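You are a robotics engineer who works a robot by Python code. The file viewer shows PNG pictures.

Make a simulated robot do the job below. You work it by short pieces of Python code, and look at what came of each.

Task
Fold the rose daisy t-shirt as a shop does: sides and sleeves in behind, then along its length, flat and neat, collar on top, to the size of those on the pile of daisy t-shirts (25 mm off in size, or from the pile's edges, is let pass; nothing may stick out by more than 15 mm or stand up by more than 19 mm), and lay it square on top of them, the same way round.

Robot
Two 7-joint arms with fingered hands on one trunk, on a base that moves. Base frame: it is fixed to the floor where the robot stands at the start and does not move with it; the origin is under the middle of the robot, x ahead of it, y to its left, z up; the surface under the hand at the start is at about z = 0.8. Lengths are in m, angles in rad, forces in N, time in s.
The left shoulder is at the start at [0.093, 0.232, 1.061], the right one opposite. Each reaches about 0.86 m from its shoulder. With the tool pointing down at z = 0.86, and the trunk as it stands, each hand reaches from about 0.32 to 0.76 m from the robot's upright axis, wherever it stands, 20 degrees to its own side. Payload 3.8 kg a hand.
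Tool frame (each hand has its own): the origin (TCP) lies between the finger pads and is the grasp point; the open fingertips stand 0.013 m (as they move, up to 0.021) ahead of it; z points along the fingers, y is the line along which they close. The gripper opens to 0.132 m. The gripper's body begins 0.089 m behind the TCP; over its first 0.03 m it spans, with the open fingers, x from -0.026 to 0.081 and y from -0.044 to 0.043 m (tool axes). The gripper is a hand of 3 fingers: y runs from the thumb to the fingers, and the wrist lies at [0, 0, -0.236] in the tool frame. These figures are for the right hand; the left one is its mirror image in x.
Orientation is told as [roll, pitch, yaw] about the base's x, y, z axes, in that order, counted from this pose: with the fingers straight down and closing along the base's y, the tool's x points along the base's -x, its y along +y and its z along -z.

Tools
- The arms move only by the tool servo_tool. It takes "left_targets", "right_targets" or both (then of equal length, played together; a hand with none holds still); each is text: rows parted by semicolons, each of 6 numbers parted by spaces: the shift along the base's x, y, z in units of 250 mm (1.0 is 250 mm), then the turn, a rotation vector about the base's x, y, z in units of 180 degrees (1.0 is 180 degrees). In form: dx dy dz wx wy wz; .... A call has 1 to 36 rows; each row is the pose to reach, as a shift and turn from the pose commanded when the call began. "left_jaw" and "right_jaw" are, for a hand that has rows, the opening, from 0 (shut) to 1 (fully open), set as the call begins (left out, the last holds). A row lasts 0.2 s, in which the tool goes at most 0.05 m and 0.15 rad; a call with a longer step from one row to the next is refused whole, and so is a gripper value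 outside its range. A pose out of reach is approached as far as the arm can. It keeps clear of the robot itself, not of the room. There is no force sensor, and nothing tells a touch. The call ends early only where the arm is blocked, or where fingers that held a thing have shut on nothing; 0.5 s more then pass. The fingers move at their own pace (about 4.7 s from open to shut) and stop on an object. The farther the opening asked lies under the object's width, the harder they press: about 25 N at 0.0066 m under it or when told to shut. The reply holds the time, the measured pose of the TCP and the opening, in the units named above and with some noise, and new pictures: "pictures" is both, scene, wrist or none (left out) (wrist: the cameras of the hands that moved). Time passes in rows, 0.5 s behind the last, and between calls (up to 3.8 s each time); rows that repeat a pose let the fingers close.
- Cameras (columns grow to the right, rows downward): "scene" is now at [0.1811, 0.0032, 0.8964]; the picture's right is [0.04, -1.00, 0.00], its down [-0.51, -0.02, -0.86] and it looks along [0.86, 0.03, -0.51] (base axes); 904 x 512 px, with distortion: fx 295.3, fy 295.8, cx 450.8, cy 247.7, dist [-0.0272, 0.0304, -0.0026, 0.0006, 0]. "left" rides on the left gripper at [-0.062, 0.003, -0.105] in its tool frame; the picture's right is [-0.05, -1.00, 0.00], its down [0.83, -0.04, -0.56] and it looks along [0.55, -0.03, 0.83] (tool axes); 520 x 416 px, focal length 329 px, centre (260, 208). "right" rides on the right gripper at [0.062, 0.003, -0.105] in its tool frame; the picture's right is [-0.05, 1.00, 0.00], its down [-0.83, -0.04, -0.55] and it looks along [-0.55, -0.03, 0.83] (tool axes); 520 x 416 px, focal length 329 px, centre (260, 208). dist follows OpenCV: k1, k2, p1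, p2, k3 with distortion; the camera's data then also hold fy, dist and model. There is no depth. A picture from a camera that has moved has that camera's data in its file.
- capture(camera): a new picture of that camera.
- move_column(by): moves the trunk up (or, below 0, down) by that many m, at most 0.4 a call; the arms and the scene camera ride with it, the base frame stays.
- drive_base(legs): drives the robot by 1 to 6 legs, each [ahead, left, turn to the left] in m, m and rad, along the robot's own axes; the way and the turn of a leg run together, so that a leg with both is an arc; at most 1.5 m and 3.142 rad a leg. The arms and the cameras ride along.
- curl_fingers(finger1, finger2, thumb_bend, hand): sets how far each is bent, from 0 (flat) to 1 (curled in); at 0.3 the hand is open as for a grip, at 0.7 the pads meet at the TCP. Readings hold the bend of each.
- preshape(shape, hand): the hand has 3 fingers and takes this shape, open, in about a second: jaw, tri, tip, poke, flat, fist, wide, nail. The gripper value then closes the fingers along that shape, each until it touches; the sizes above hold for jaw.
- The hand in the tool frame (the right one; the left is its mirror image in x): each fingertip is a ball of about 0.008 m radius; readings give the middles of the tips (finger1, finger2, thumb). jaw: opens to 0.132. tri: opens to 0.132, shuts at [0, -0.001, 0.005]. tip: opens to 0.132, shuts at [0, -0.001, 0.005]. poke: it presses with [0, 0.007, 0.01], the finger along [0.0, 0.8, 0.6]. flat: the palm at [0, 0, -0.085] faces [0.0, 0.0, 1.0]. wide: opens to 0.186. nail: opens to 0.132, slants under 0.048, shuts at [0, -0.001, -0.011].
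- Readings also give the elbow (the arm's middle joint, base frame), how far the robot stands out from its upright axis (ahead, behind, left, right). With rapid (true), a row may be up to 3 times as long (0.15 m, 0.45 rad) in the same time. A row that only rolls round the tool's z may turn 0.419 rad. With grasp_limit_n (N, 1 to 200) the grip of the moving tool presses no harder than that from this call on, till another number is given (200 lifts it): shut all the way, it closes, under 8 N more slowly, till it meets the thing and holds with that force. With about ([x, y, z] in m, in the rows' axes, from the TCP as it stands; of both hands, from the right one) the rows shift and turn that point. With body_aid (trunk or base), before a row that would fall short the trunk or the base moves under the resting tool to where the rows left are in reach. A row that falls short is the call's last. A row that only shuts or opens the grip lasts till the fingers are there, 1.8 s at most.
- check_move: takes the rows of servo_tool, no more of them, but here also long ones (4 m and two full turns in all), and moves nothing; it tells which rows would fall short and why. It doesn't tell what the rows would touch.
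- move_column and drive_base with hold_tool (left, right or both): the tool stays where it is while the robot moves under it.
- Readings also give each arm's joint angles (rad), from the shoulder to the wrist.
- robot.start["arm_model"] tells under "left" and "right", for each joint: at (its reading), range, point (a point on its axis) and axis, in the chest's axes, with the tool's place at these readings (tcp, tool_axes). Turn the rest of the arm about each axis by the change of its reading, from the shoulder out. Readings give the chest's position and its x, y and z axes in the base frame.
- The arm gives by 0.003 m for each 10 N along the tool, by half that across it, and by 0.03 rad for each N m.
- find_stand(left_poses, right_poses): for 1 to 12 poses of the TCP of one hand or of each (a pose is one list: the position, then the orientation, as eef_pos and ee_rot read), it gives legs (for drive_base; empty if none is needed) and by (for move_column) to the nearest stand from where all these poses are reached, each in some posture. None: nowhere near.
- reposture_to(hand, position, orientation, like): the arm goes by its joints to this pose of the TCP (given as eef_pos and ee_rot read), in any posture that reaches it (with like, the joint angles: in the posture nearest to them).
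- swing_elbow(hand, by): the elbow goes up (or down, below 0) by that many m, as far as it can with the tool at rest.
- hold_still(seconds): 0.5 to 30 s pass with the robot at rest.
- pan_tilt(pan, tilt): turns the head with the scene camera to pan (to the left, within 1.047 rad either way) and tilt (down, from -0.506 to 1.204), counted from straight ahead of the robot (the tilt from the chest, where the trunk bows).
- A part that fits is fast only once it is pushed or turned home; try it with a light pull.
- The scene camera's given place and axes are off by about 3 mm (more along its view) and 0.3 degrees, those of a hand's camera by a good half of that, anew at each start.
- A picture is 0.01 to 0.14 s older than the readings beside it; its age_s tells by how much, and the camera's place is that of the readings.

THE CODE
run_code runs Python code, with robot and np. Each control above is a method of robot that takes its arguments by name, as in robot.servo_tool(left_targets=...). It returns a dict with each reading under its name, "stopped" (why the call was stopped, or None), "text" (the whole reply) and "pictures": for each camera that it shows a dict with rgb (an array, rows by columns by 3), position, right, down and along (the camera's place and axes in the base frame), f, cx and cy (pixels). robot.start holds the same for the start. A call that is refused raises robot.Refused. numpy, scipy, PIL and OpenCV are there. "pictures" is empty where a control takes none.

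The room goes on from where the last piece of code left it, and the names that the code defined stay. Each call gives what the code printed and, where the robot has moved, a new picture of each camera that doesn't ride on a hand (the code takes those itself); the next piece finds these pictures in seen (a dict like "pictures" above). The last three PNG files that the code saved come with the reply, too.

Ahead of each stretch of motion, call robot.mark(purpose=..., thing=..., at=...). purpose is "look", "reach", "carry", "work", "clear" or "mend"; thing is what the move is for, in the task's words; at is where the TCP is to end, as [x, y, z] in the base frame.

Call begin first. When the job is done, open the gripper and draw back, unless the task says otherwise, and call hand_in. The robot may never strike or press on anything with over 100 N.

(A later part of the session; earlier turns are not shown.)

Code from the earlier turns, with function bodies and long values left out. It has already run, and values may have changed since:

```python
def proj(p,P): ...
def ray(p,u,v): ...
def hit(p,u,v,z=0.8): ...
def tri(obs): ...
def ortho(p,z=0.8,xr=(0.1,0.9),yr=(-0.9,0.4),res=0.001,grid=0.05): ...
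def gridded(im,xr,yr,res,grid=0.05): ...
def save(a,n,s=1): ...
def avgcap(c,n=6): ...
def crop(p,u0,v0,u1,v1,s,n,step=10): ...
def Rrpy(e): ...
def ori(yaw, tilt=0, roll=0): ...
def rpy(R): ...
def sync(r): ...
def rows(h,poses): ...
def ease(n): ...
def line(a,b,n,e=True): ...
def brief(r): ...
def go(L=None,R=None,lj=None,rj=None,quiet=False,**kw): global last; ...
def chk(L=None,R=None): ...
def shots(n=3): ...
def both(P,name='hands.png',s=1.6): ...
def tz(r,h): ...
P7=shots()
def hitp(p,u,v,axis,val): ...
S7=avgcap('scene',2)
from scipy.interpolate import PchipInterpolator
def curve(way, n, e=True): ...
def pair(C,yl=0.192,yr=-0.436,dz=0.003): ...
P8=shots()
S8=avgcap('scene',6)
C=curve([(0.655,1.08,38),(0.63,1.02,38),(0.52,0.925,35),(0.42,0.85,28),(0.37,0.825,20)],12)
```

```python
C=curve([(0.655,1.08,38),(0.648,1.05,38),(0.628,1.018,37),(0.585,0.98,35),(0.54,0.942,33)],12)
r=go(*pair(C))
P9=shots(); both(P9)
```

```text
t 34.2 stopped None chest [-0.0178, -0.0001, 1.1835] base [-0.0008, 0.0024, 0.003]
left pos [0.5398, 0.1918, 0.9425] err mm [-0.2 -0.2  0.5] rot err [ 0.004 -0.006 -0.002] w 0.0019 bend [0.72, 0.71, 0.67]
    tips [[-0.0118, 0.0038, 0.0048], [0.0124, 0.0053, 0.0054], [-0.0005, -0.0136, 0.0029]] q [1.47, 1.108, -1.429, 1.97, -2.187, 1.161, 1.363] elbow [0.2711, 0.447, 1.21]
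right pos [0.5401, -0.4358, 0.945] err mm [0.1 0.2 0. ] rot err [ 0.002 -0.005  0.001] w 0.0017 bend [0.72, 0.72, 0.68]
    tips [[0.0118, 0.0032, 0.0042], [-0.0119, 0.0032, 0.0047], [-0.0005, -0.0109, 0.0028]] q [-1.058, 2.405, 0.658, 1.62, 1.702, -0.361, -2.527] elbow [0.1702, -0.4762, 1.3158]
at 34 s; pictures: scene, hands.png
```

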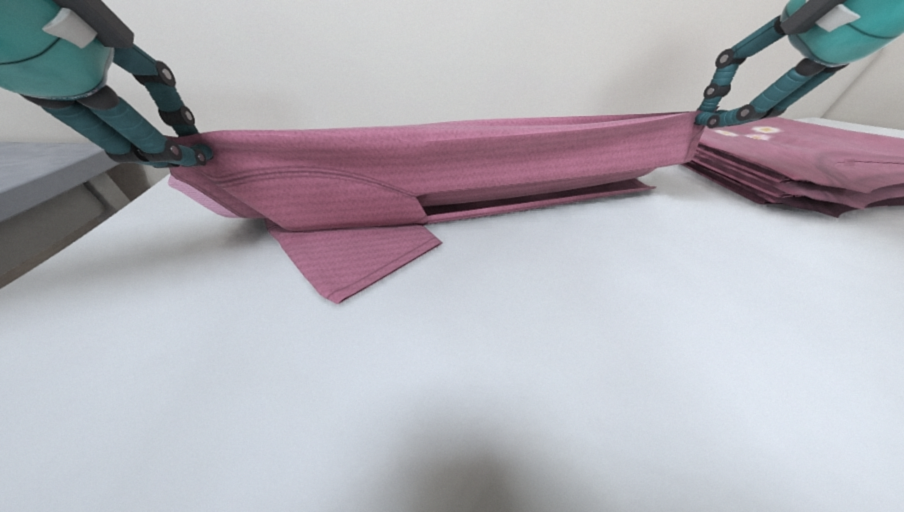

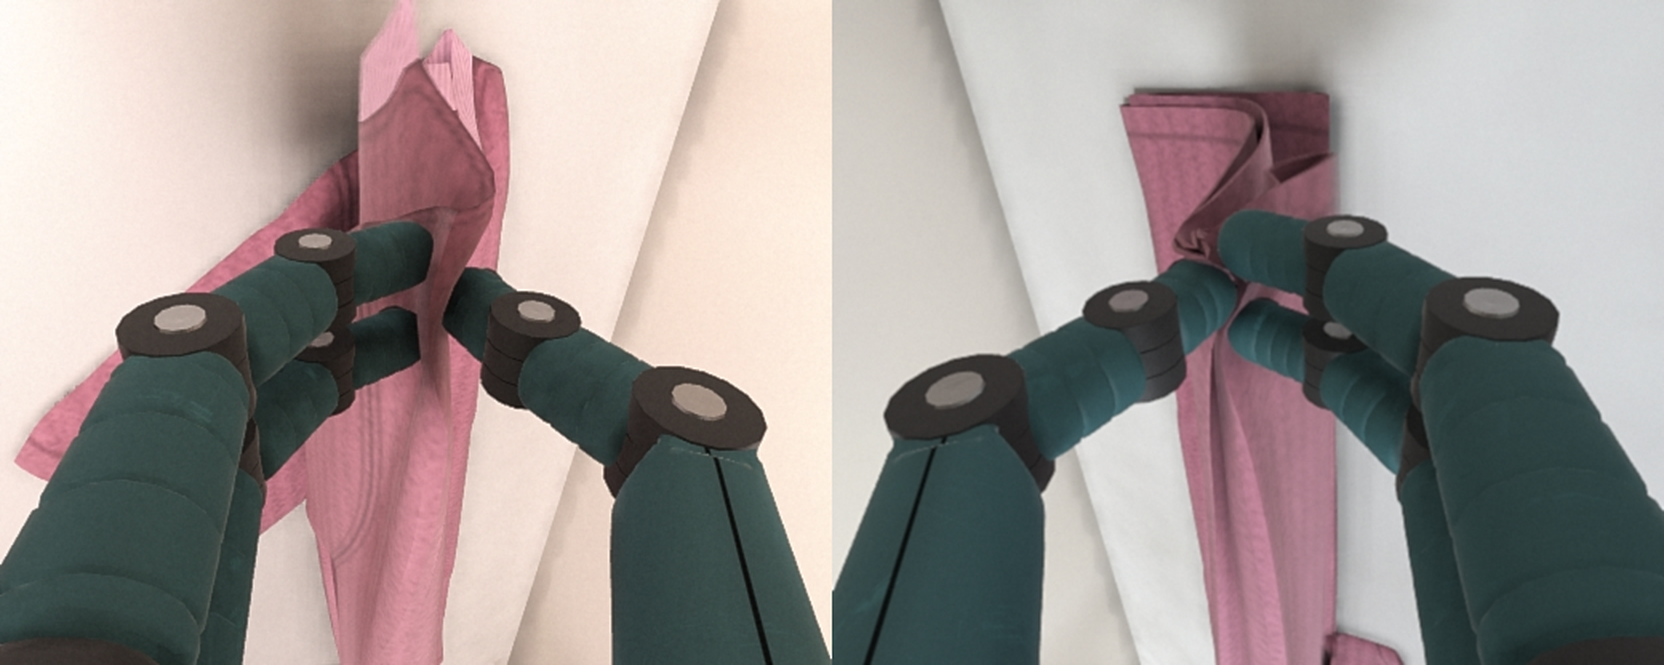

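```python
def hp(P,c,u,v,z=0.812):
    return hit(P[c],(u-(832 if c=='right' else 0))/1.6,v/1.6,z).round(4)
for u,v in [(503,72),(510,130),(500,260),(470,450),(443,660)]: print('L',hp(P9,'left',u,v))
for u,v in [(1120,105),(1150,230),(1180,410),(1210,660),(1330,95),(1335,300),(1335,620)]: print('R',hp(P9,'right',u,v))
S9=avgcap('scene',5)
crop(S9,160,90,460,310,5,'a.png',20)
crop(S9,420,90,730,250,5,'b.png',20)
crop(P9['right'],160,40,340,180,7,'c.png',20)
```

```text
L [0.6744 0.2188 0.812 ]
L [0.6846 0.1906 0.812 ]
L [0.6917 0.1129 0.812 ]
L [ 0.6903 -0.0524  0.812 ]
L [ 0.6972 -0.4001  0.812 ]
R [ 0.709  -0.4436  0.812 ]
R [ 0.7018 -0.372   0.812 ]
R [ 0.7014 -0.2236  0.812 ]
R [0.7203 0.2004 0.812 ]
R [ 0.5831 -0.4552  0.812 ]
R [ 0.5763 -0.3572  0.812 ]
R [ 0.5624 -0.0549  0.812 ]
at 36 s; pictures: a.png, b.png, c.png
```

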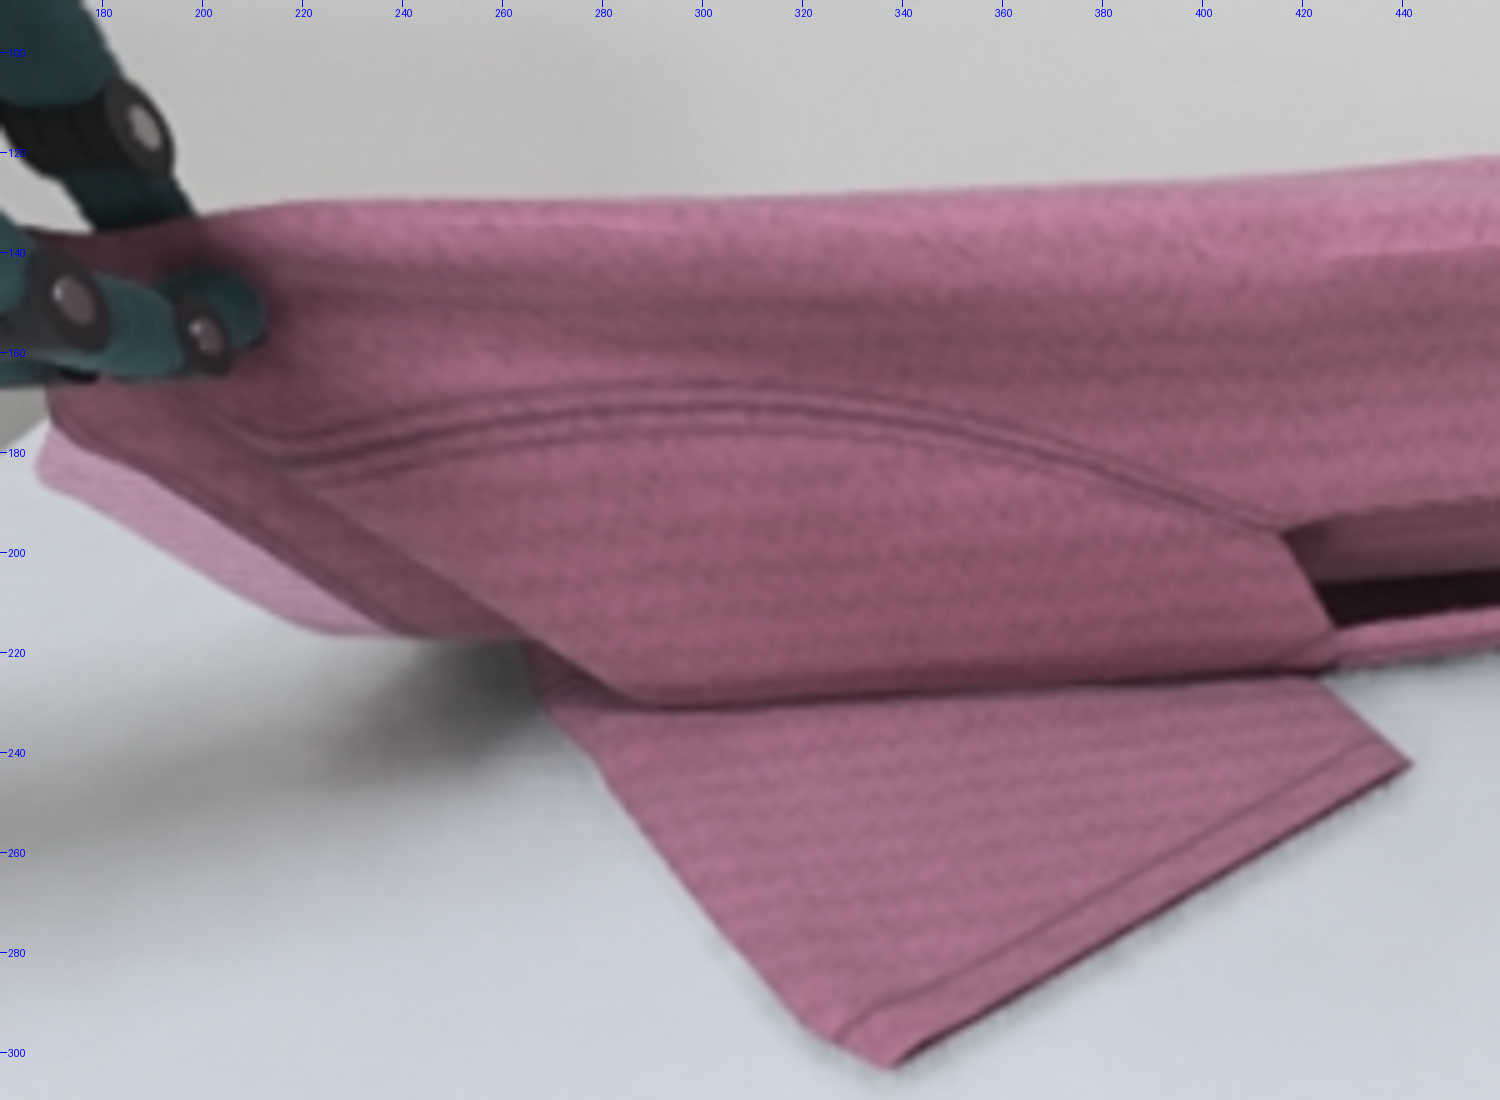

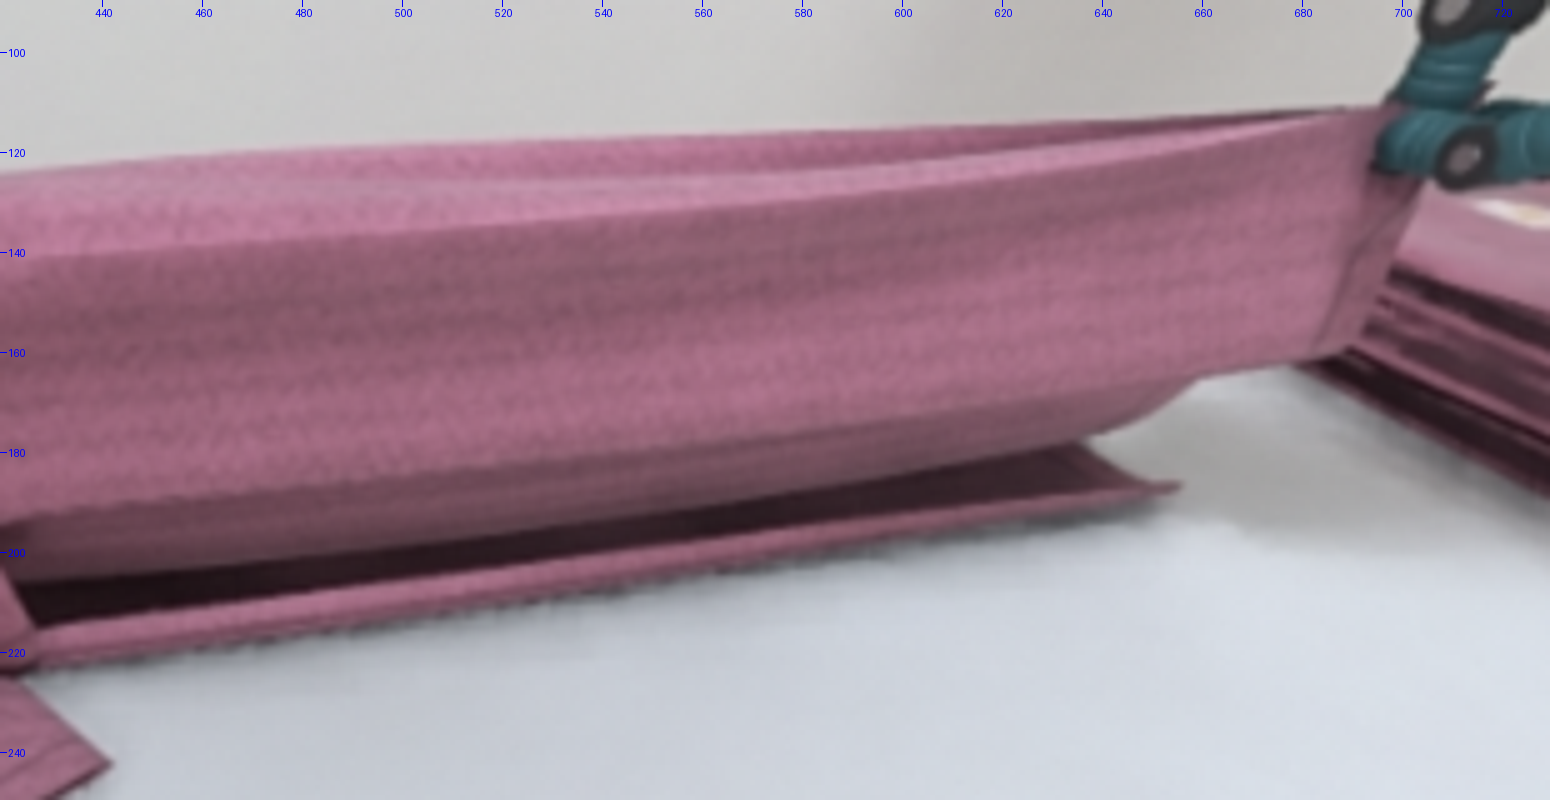

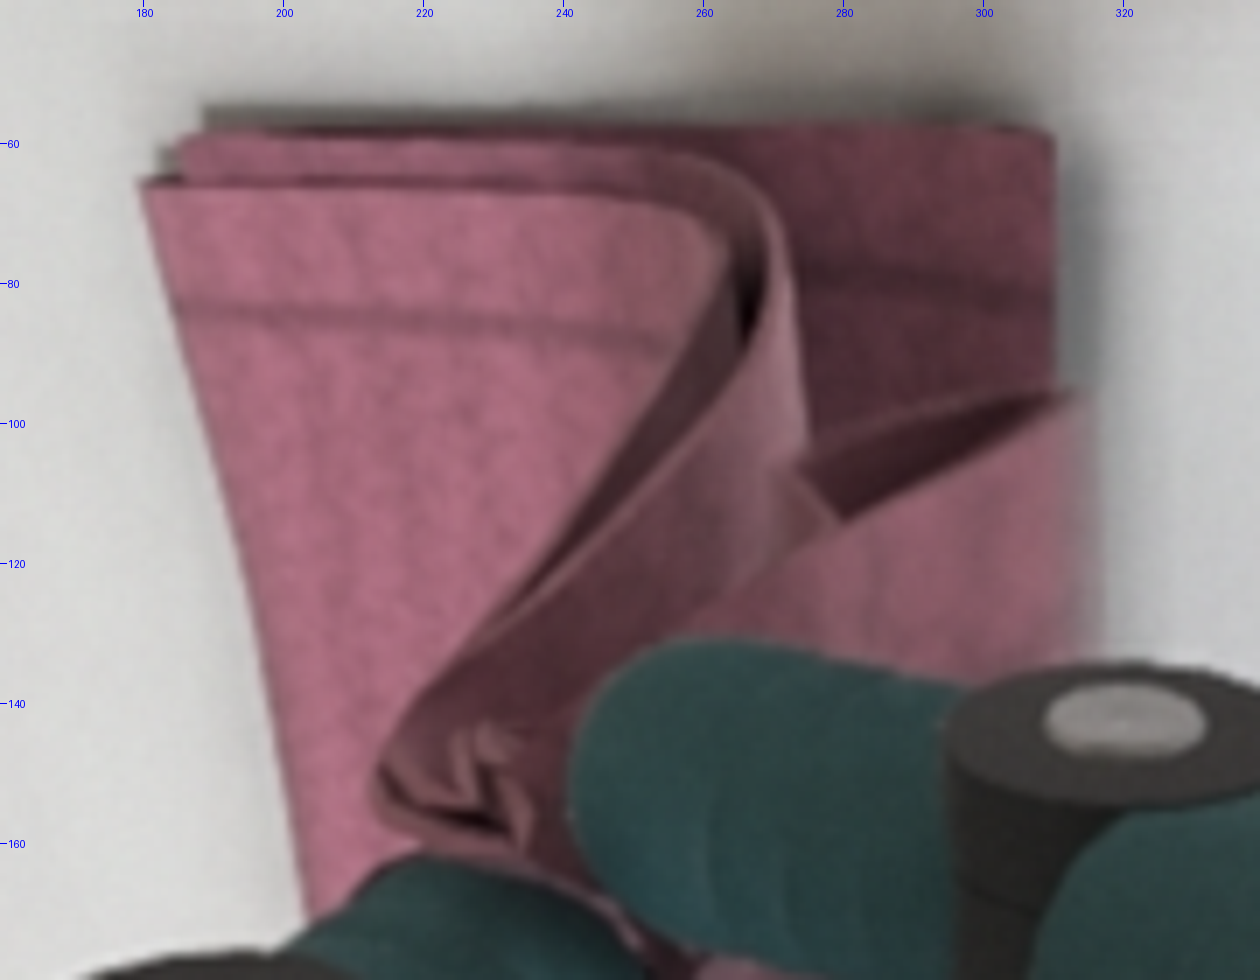

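```python
C=curve([(0.54,0.942,33),(0.49,0.913,31),(0.44,0.885,29)],7)
r=go(*pair(C))
P10=shots(); both(P10)
S10=avgcap('scene',4)
crop(S10,60,120,860,360,2,'a.png',20)
```

```text
t 37.6 stopped None chest [-0.0181, 0.0, 1.1838] base [-0.0008, 0.0024, 0.003]
left pos [0.4395, 0.1921, 0.885] err mm [-0.5  0.1  0. ] rot err [-0.001  0.    -0.003] w 0.0019 bend [0.71, 0.71, 0.67]
    tips [[-0.0118, 0.0038, 0.0048], [0.0124, 0.0053, 0.0054], [-0.0005, -0.0136, 0.0029]] q [1.342, 1.157, -1.491, 2.25, -2.342, 1.234, 1.578] elbow [0.2509, 0.4681, 1.1849]
right pos [0.4401, -0.4354, 0.8886] err mm [0.1 0.6 0.6] rot err [ 0.003 -0.003 -0.001] w 0.0017 bend [0.72, 0.72, 0.68]
    tips [[0.0118, 0.0032, 0.0042], [-0.0119, 0.0032, 0.0047], [-0.0005, -0.0109, 0.0028]] q [-0.976, 2.285, 0.449, 1.925, 1.126, -0.325, -2.009] elbow [0.1332, -0.5, 1.3159]
at 38 s; pictures: scene, hands.png, a.png
```

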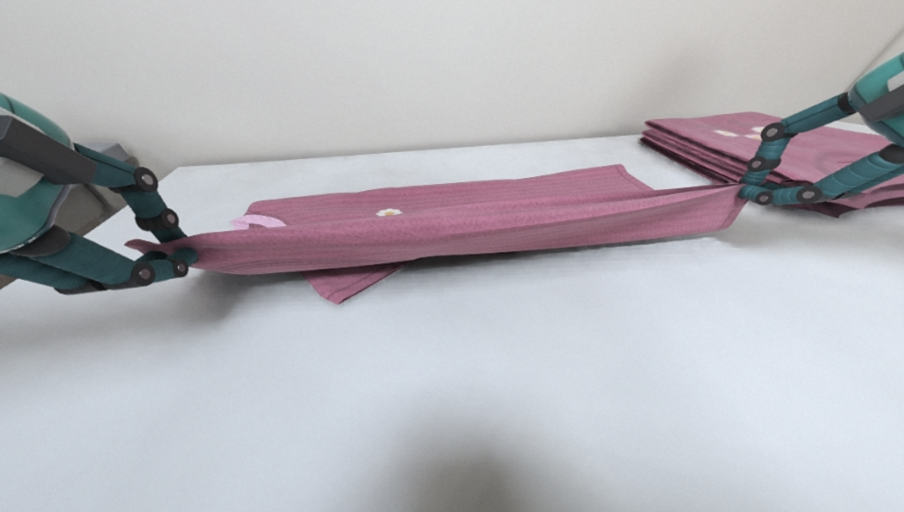

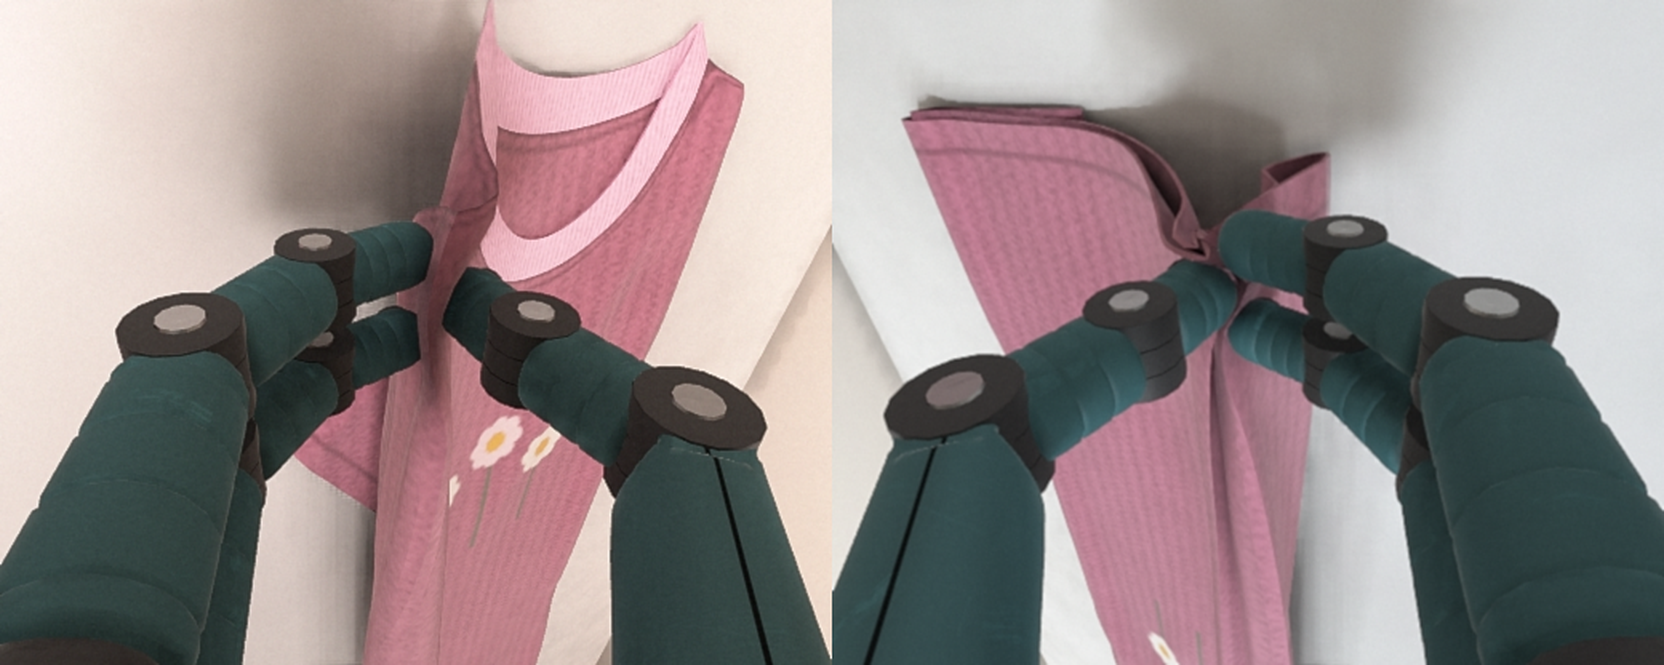

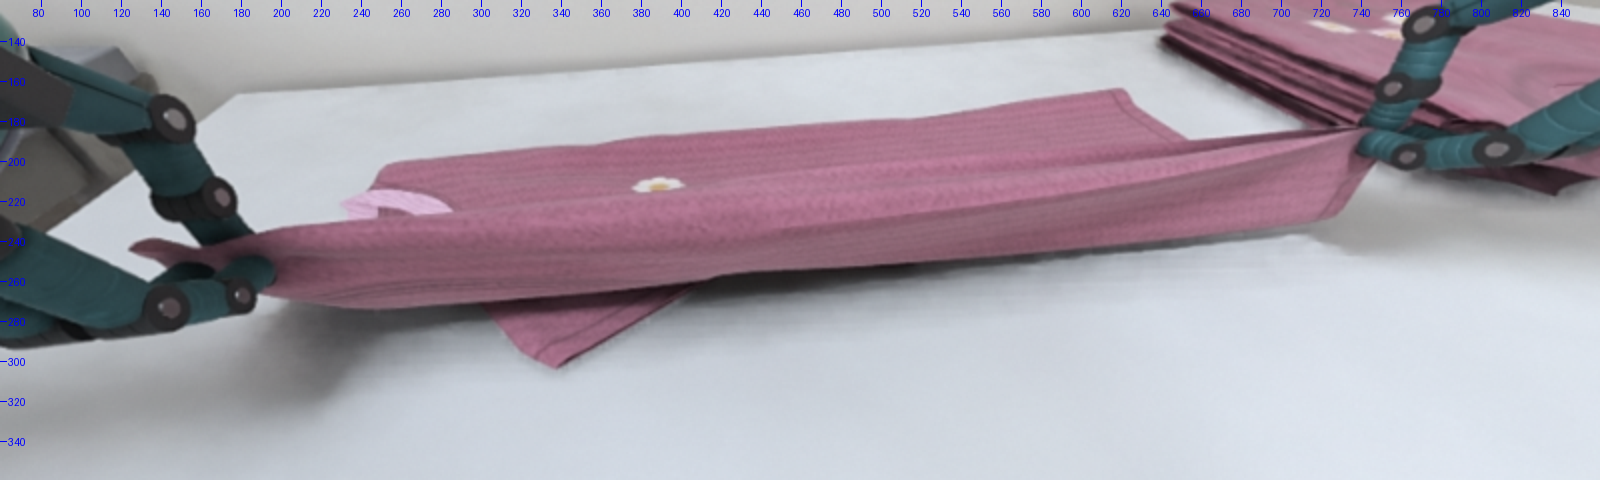

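```python
def px(c,u,v): return ((u-(832 if c=='right' else 0))/1.6,v/1.6)
print('strip corner',tri([(P10['right'],*px('right',1329,153)),(S10,726,228)]))
print('far fold hem',tri([(P10['right'],*px('right',904,120)),(S10,620,164)]))
print('far fold shoulder',tri([(P10['left'],*px('left',743,85)),(S10,253,202)]))
print('daisy',tri([(P10['left'],*px('left',542,447)),(S10,389,212)]))
print('far flap edge at hem',hp(P10,'right',1084,110,0.808))
for u,v in [(743,90),(700,220),(650,350),(590,530),(545,660)]: print('L',hp(P10,'left',u,v,0.82))
for u,v in [(904,120),(960,260),(1000,350),(1060,500),(1112,660)]: print('R',hp(P10,'right',u,v,0.82))
```

```text
strip corner (array([ 0.44406304, -0.45194606,  0.82148501]), [np.float64(0.0017), np.float64(0.0017)])
far fold hem (array([ 0.6654259 , -0.44904705,  0.82233108]), [np.float64(0.0017), np.float64(0.0017)])
far fold shoulder (array([0.6682832 , 0.21836971, 0.80761295]), [np.float64(0.003), np.float64(0.003)])
daisy (array([5.92130969e-01, 1.78177609e-04, 8.07552735e-01]), [np.float64(0.0037), np.float64(0.0037)])
far flap edge at hem [ 0.5601 -0.4556  0.808 ]
L [0.6434 0.2197 0.82  ]
L [0.6472 0.1568 0.82  ]
L [0.6452 0.0735 0.82  ]
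L [ 0.6535 -0.1087  0.82  ]
L [ 0.6608 -0.3339  0.82  ]
R [ 0.6733 -0.4478  0.82  ]
R [ 0.6729 -0.3703  0.82  ]
R [ 0.6681 -0.3071  0.82  ]
R [ 0.6662 -0.1592  0.82  ]
R [0.6864 0.1282 0.82  ]
at 38 s; pictures: none, as the robot has not moved
```

```python
C=np.array([(0.452,0.882,29),(0.466,0.879,29),(0.471,0.875,29),(0.466,0.869,28),(0.454,0.860,27),(0.440,0.850,26),(0.426,0.841,24),(0.413,0.833,22),(0.403,0.827,21),(0.397,0.824,20)])
r=go(*pair(C))
P11=shots(); both(P11)
save(ortho(P11['scene'],z=0.81,xr=(0.25,0.8),yr=(-0.6,0.35),res=0.0007),'a.png')
```

```text
t 40.5 stopped None chest [-0.0186, -0.0002, 1.1841] base [-0.0008, 0.0024, 0.003]
left pos [0.3965, 0.1921, 0.8242] err mm [-0.5  0.1  0.2] rot err [-0.    -0.002 -0.002] w 0.0019 bend [0.71, 0.71, 0.67]
    tips [[-0.0118, 0.0038, 0.0048], [0.0124, 0.0053, 0.0054], [-0.0005, -0.0136, 0.0029]] q [1.255, 1.103, -1.545, 2.213, -2.313, 1.204, 1.573] elbow [0.2519, 0.463, 1.1559]
right pos [0.3968, -0.4357, 0.8272] err mm [-0.2  0.3  0.2] rot err [ 0.005 -0.007  0.003] w 0.0017 bend [0.72, 0.72, 0.68]
    tips [[0.0118, 0.0032, 0.0042], [-0.0119, 0.0032, 0.0047], [-0.0005, -0.0109, 0.0028]] q [-1.131, 2.388, 0.431, 1.89, 1.185, -0.265, -2.021] elbow [0.1628, -0.4871, 1.302]
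at 41 s; pictures: scene, hands.png, a.png
```

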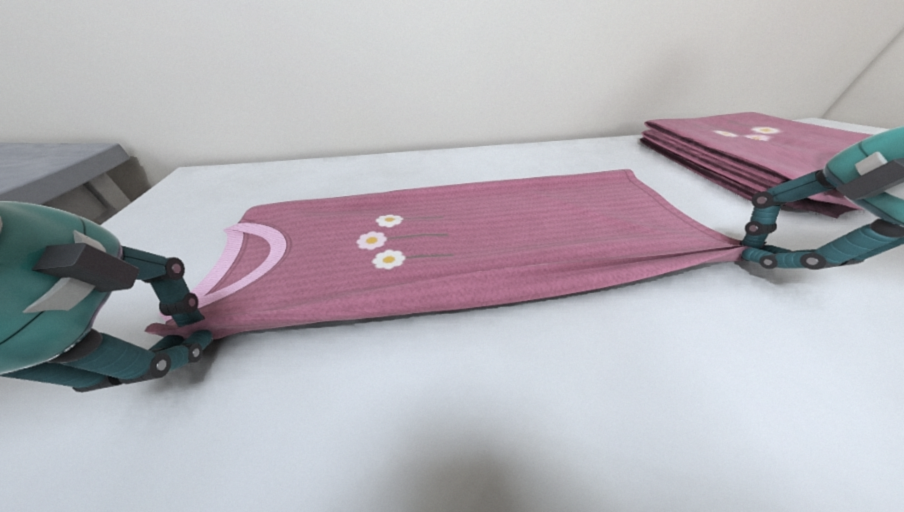

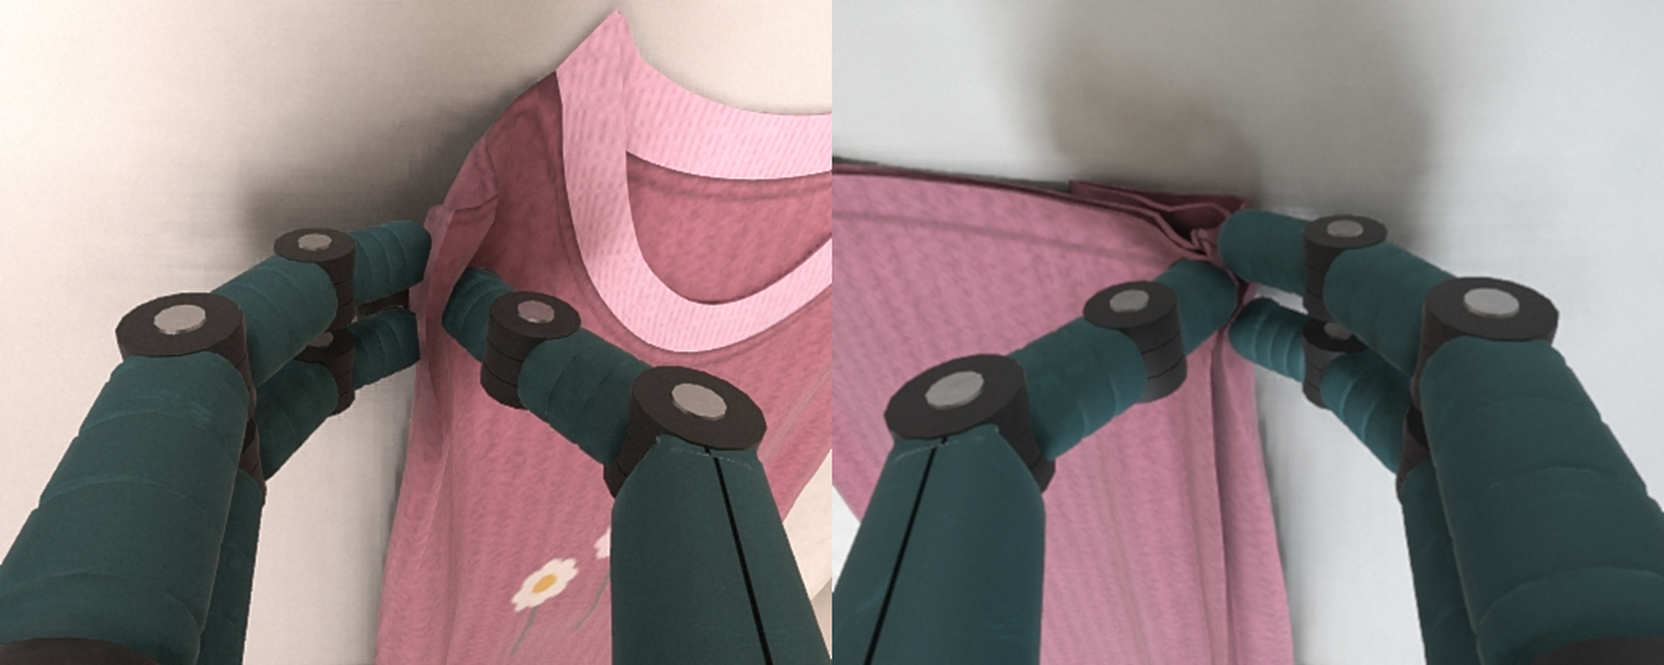

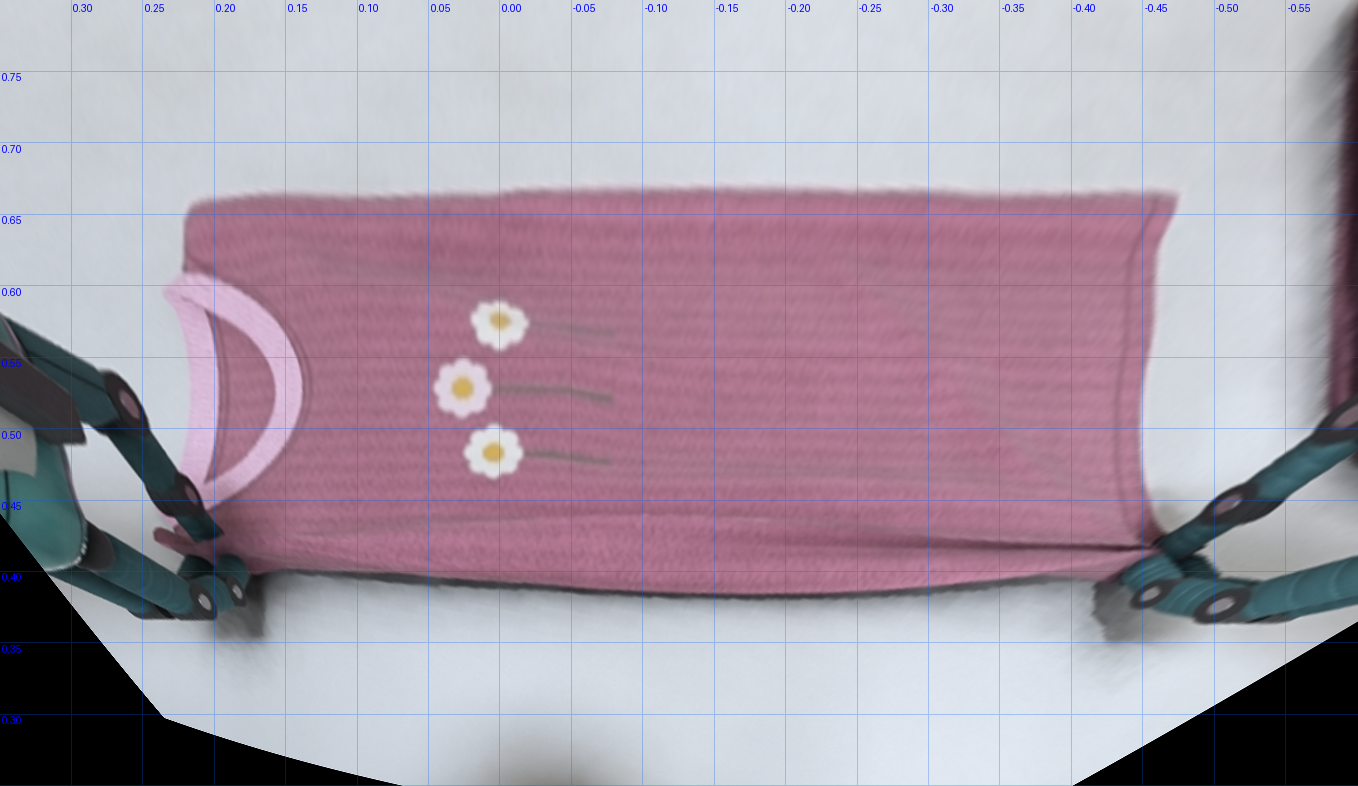

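```python
S11=avgcap('scene',5)
crop(S11,130,170,470,360,4,'a.png',20)
crop(S11,560,150,800,300,6,'b.png',20)
crop(P11['right'],0,60,300,260,5,'c.png',20)
for u,v in [(408,450),(395,560),(378,660),(775,600),(830,480)]: print('L',hp(P11,'left',u,v,0.81))
for u,v in [(1258,420),(1275,530),(1292,660),(835,490),(1072,182)]: print('R',hp(P11,'right',u,v,0.81))
print('daisy',tri([(P11['left'],*px('left',544,584)),(S11,388.5,259.5)]))
```

```text
L [0.4016 0.1292 0.81  ]
L [0.399  0.0711 0.81  ]
L [ 0.3931 -0.0026  0.81  ]
L [ 0.7219 -0.1382  0.81  ]
L [0.6743 0.0189 0.81  ]
R [ 0.4012 -0.3819  0.81  ]
R [ 0.3968 -0.3276  0.81  ]
R [ 0.3906 -0.2314  0.81  ]
R [ 0.6993 -0.235   0.81  ]
R [ 0.451  -0.4546  0.81  ]
daisy (array([0.4826388, 0.0048786, 0.8074337]), [np.float64(0.002), np.float64(0.002)])
at 41 s; pictures: a.png, b.png, c.png
```

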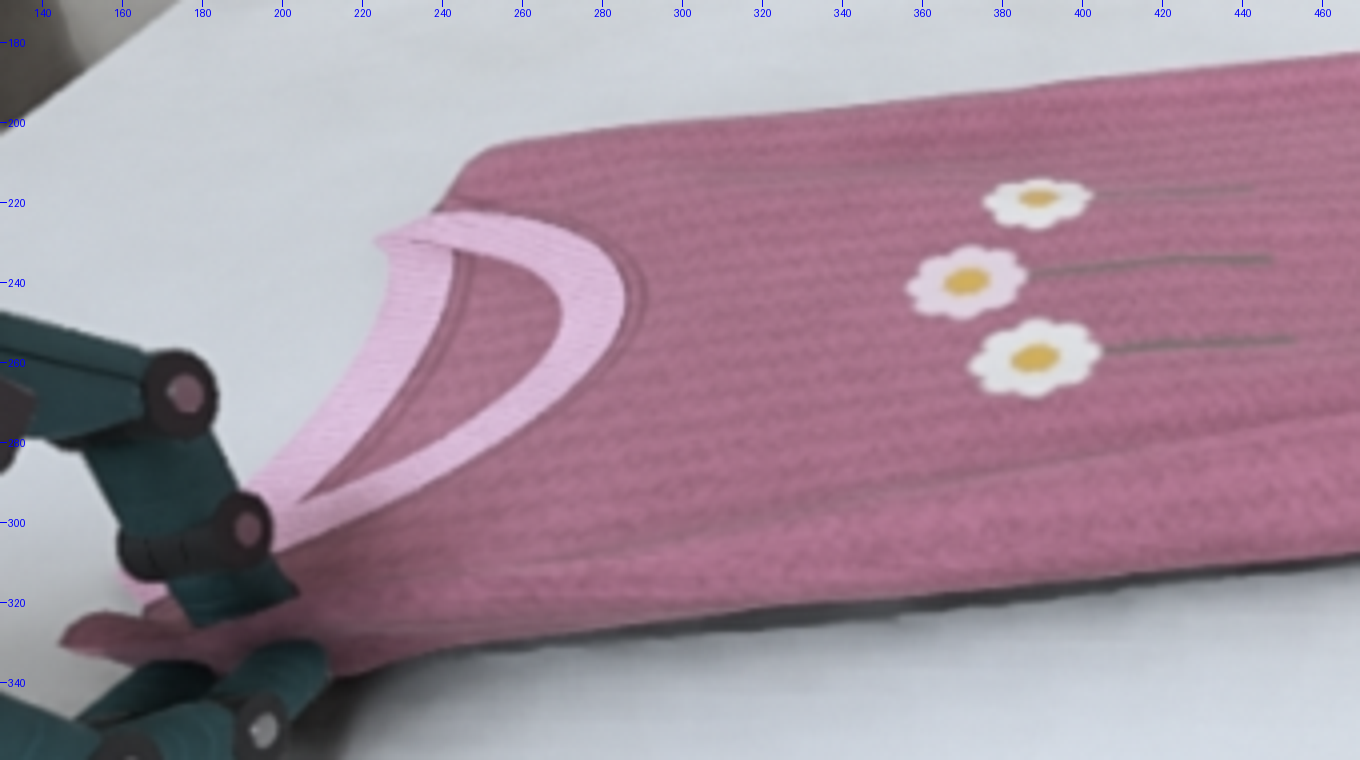

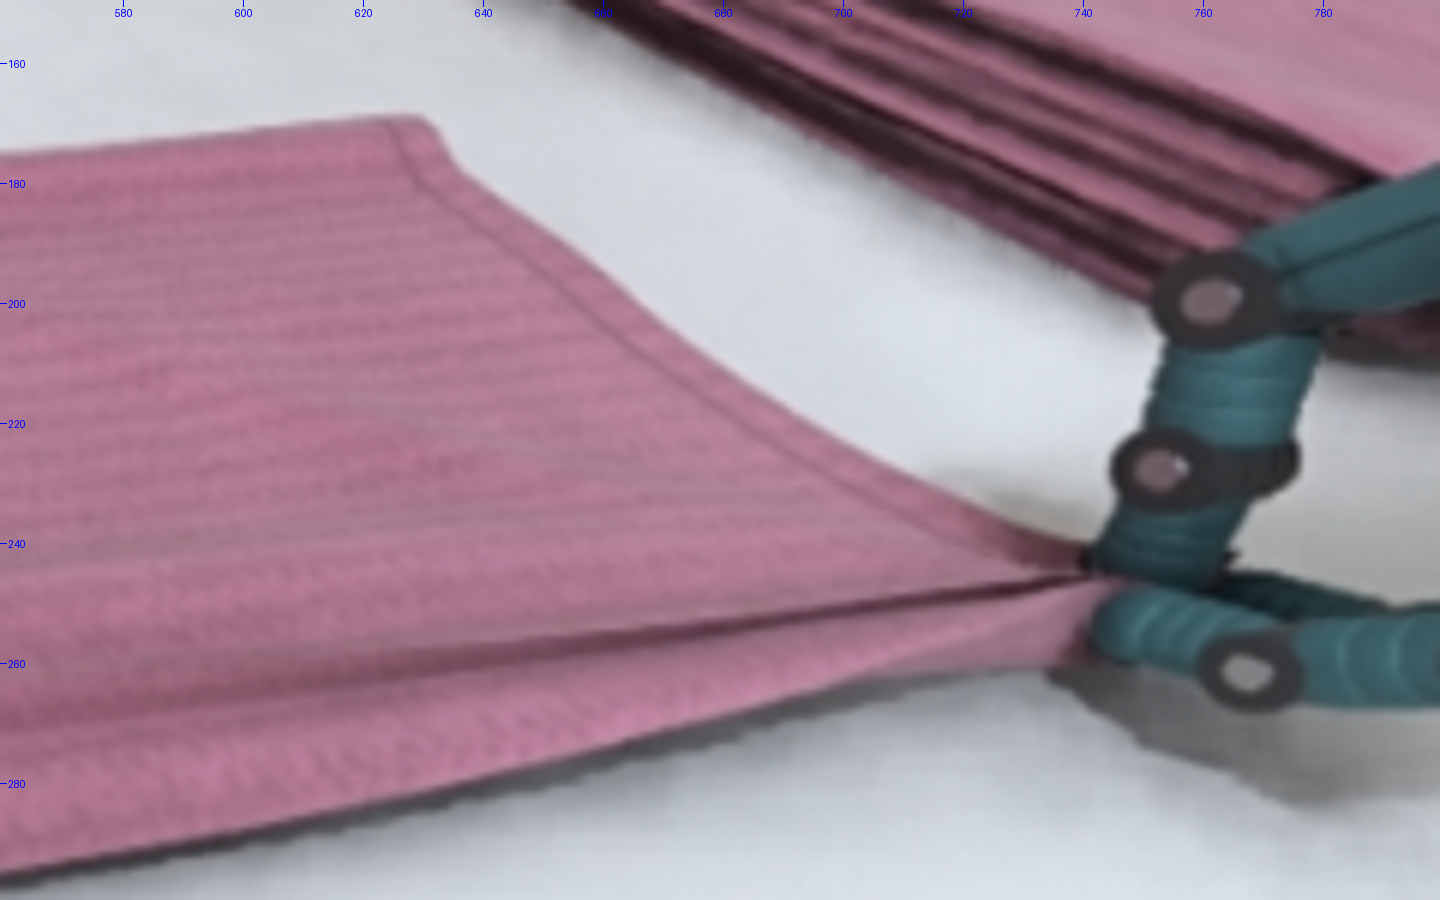

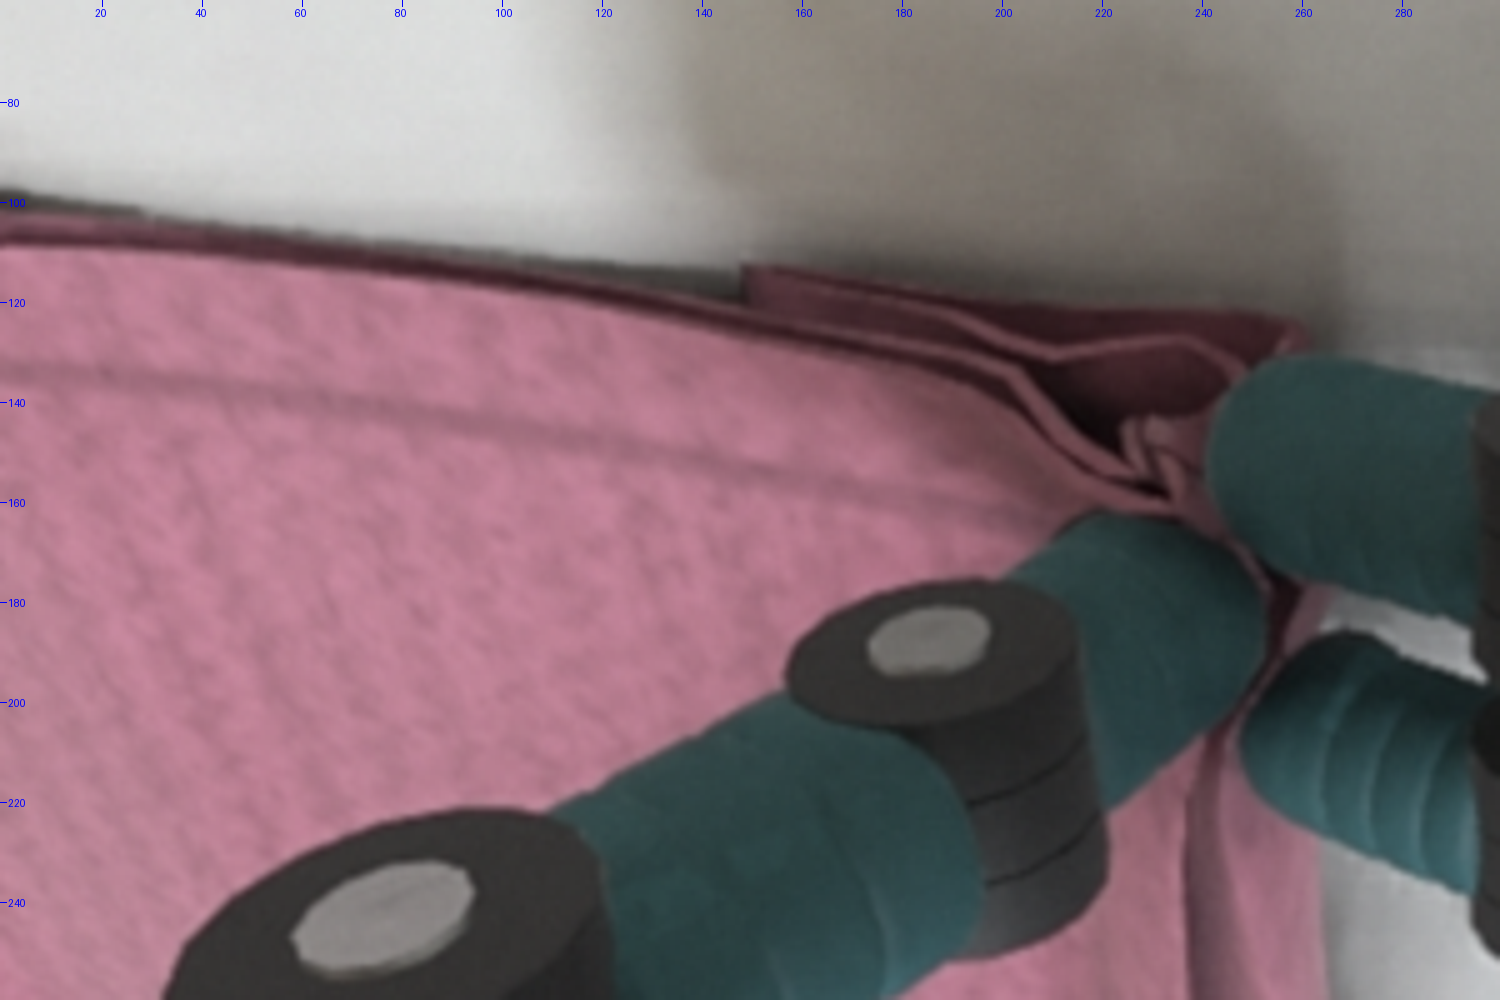

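```python
C=np.array([(0.390,0.824,20),(0.381,0.824,20),(0.372,0.823,20)])
r=go(*pair(C))
P12=shots(); both(P12)
save(ortho(P12['scene'],z=0.81,xr=(0.25,0.8),yr=(-0.6,0.35),res=0.0007),'a.png')
```

```text
t 41.8 stopped None chest [-0.0167, 0.0003, 1.1824] base [-0.0008, 0.0024, 0.003]
left pos [0.3717, 0.1921, 0.823] err mm [-0.3  0.1  0. ] rot err [ 0.     0.    -0.002] w 0.0019 bend [0.71, 0.71, 0.67]
    tips [[-0.0118, 0.0038, 0.0048], [0.0124, 0.0053, 0.0054], [-0.0005, -0.0136, 0.0029]] q [1.232, 1.122, -1.543, 2.302, -2.361, 1.251, 1.63] elbow [0.248, 0.4691, 1.15]
right pos [0.372, -0.435, 0.8266] err mm [0.  1.  0.6] rot err [ 0.003 -0.007  0.005] w 0.0017 bend [0.72, 0.72, 0.68]
    tips [[0.0118, 0.0032, 0.0042], [-0.0119, 0.0032, 0.0047], [-0.0005, -0.0109, 0.0028]] q [-1.087, 2.302, 0.405, 1.984, 1.014, -0.312, -1.913] elbow [0.143, -0.502, 1.3]
at 42 s; pictures: scene, hands.png, a.png
```

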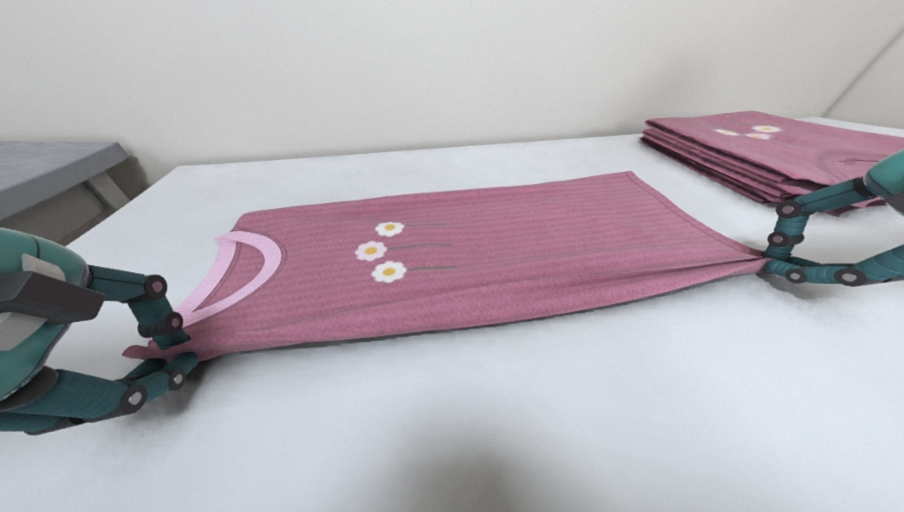

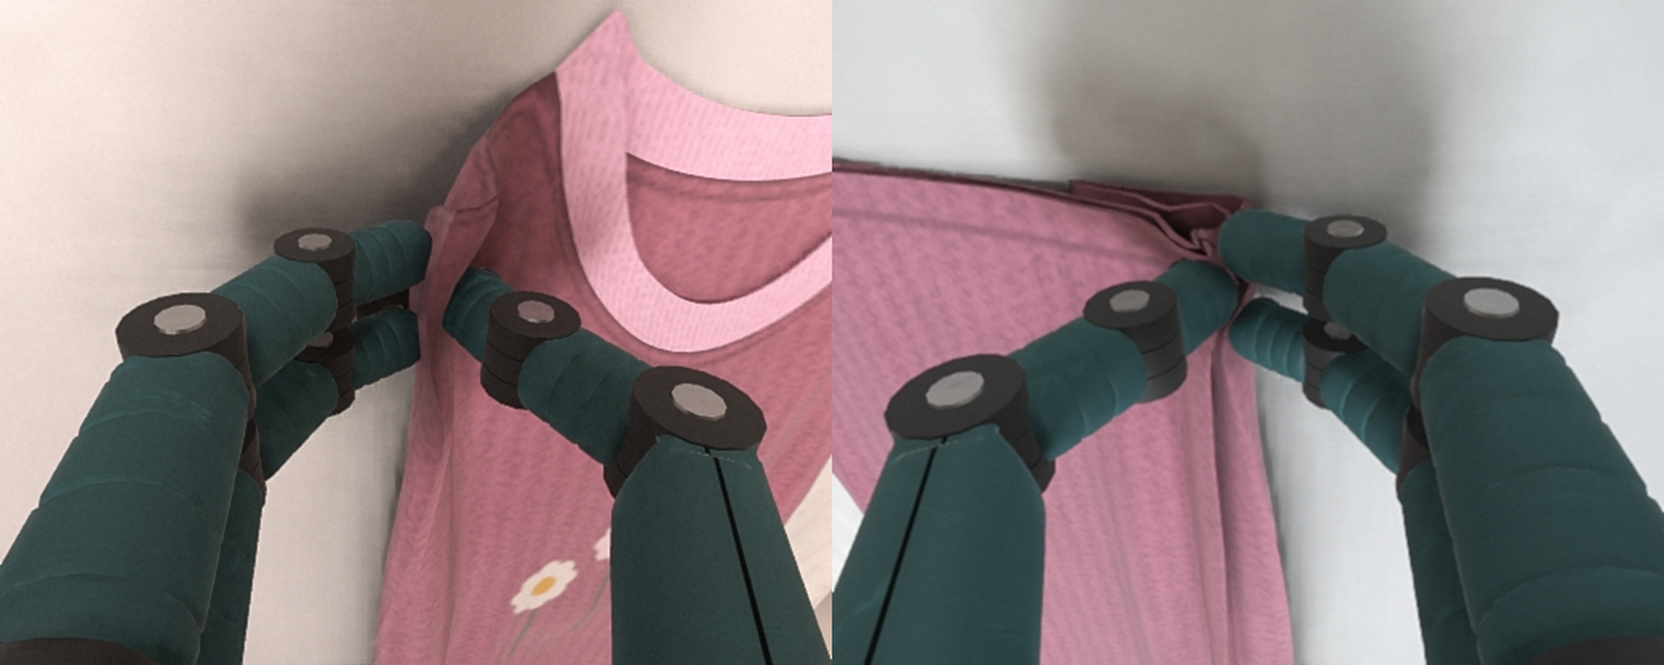

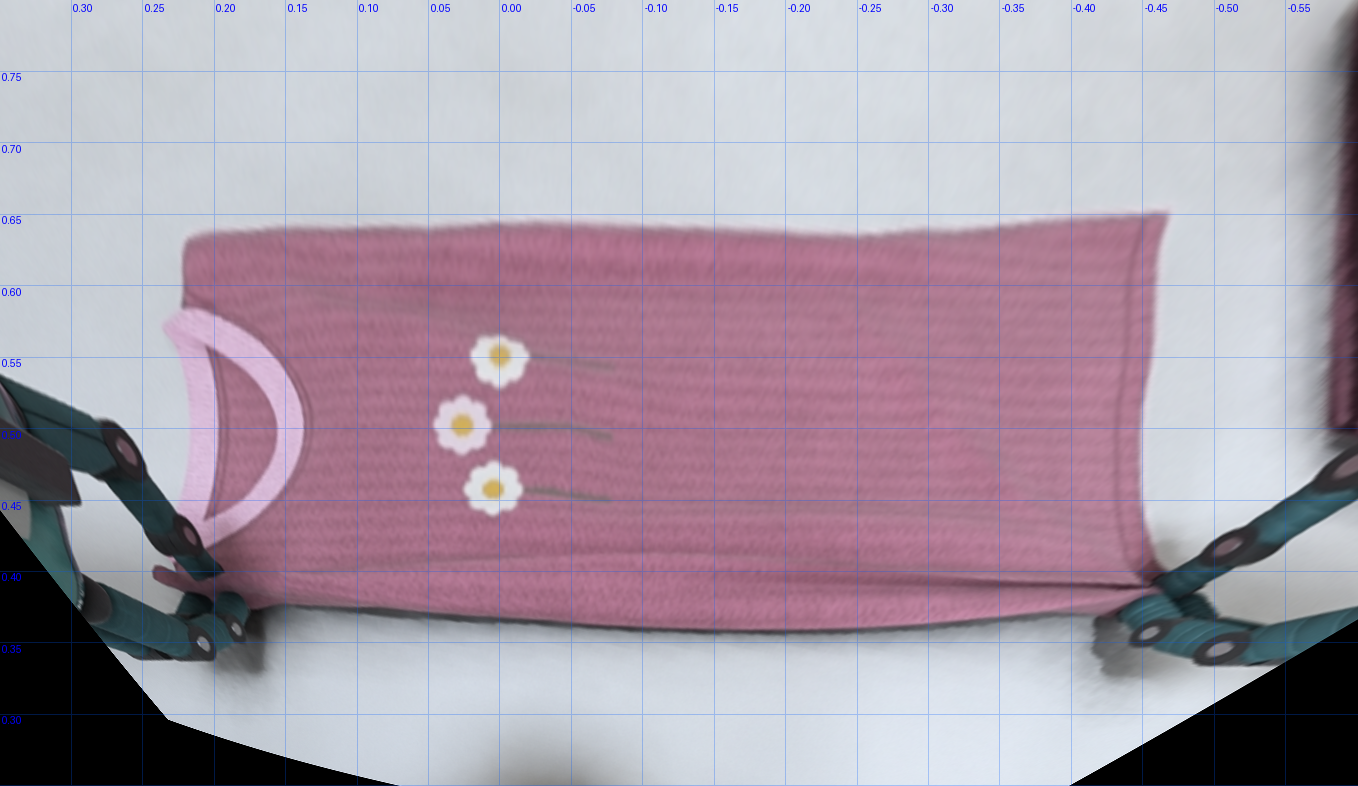

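```python
robot.mark(purpose="clear",thing="rose daisy t-shirt",at=[0.36,0.192,0.95])
C=np.array([(0.370,0.824,20),(0.367,0.825,20),(0.364,0.826,20),(0.361,0.827,20),(0.358,0.828,20),(0.355,0.831,20),(0.352,0.84,19),(0.35,0.86,17),(0.35,0.89,13),(0.355,0.925,8),(0.36,0.955,4),(0.365,0.975,0)])
r=go(*pair(C),lj=0.42,rj=0.42)
P13=shots(); both(P13)
save(ortho(P13['scene'],z=0.81,xr=(0.25,0.8),yr=(-0.6,0.35),res=0.0007),'a.png')
```

```text
t 44.9 stopped None chest [-0.0166, 0.0002, 1.1824] base [-0.0008, 0.0024, 0.003]
left pos [0.365, 0.1921, 0.9752] err mm [0.  0.1 0.2] rot err [-0.005 -0.002  0.002] w 0.0562 bend [0.53, 0.53, 0.53]
    tips [[-0.0119, 0.0353, 0.0053], [0.0116, 0.0355, 0.0054], [0.0002, -0.037, 0.0038]] q [1.587, 1.237, -1.354, 2.173, -1.461, 1.424, 1.269] elbow [0.2481, 0.4661, 1.2501]
right pos [0.365, -0.436, 0.9784] err mm [0.  0.  0.4] rot err [ 0.    -0.004  0.003] w 0.0564 bend [0.53, 0.53, 0.52]
    tips [[0.0117, 0.0356, 0.0056], [-0.012, 0.0353, 0.0053], [0.0002, -0.0368, 0.0033]] q [-0.508, 2.274, 0.297, 1.857, 2.114, -1.021, -2.836] elbow [0.1071, -0.4919, 1.3571]
at 45 s; pictures: scene, hands.png, a.png
```

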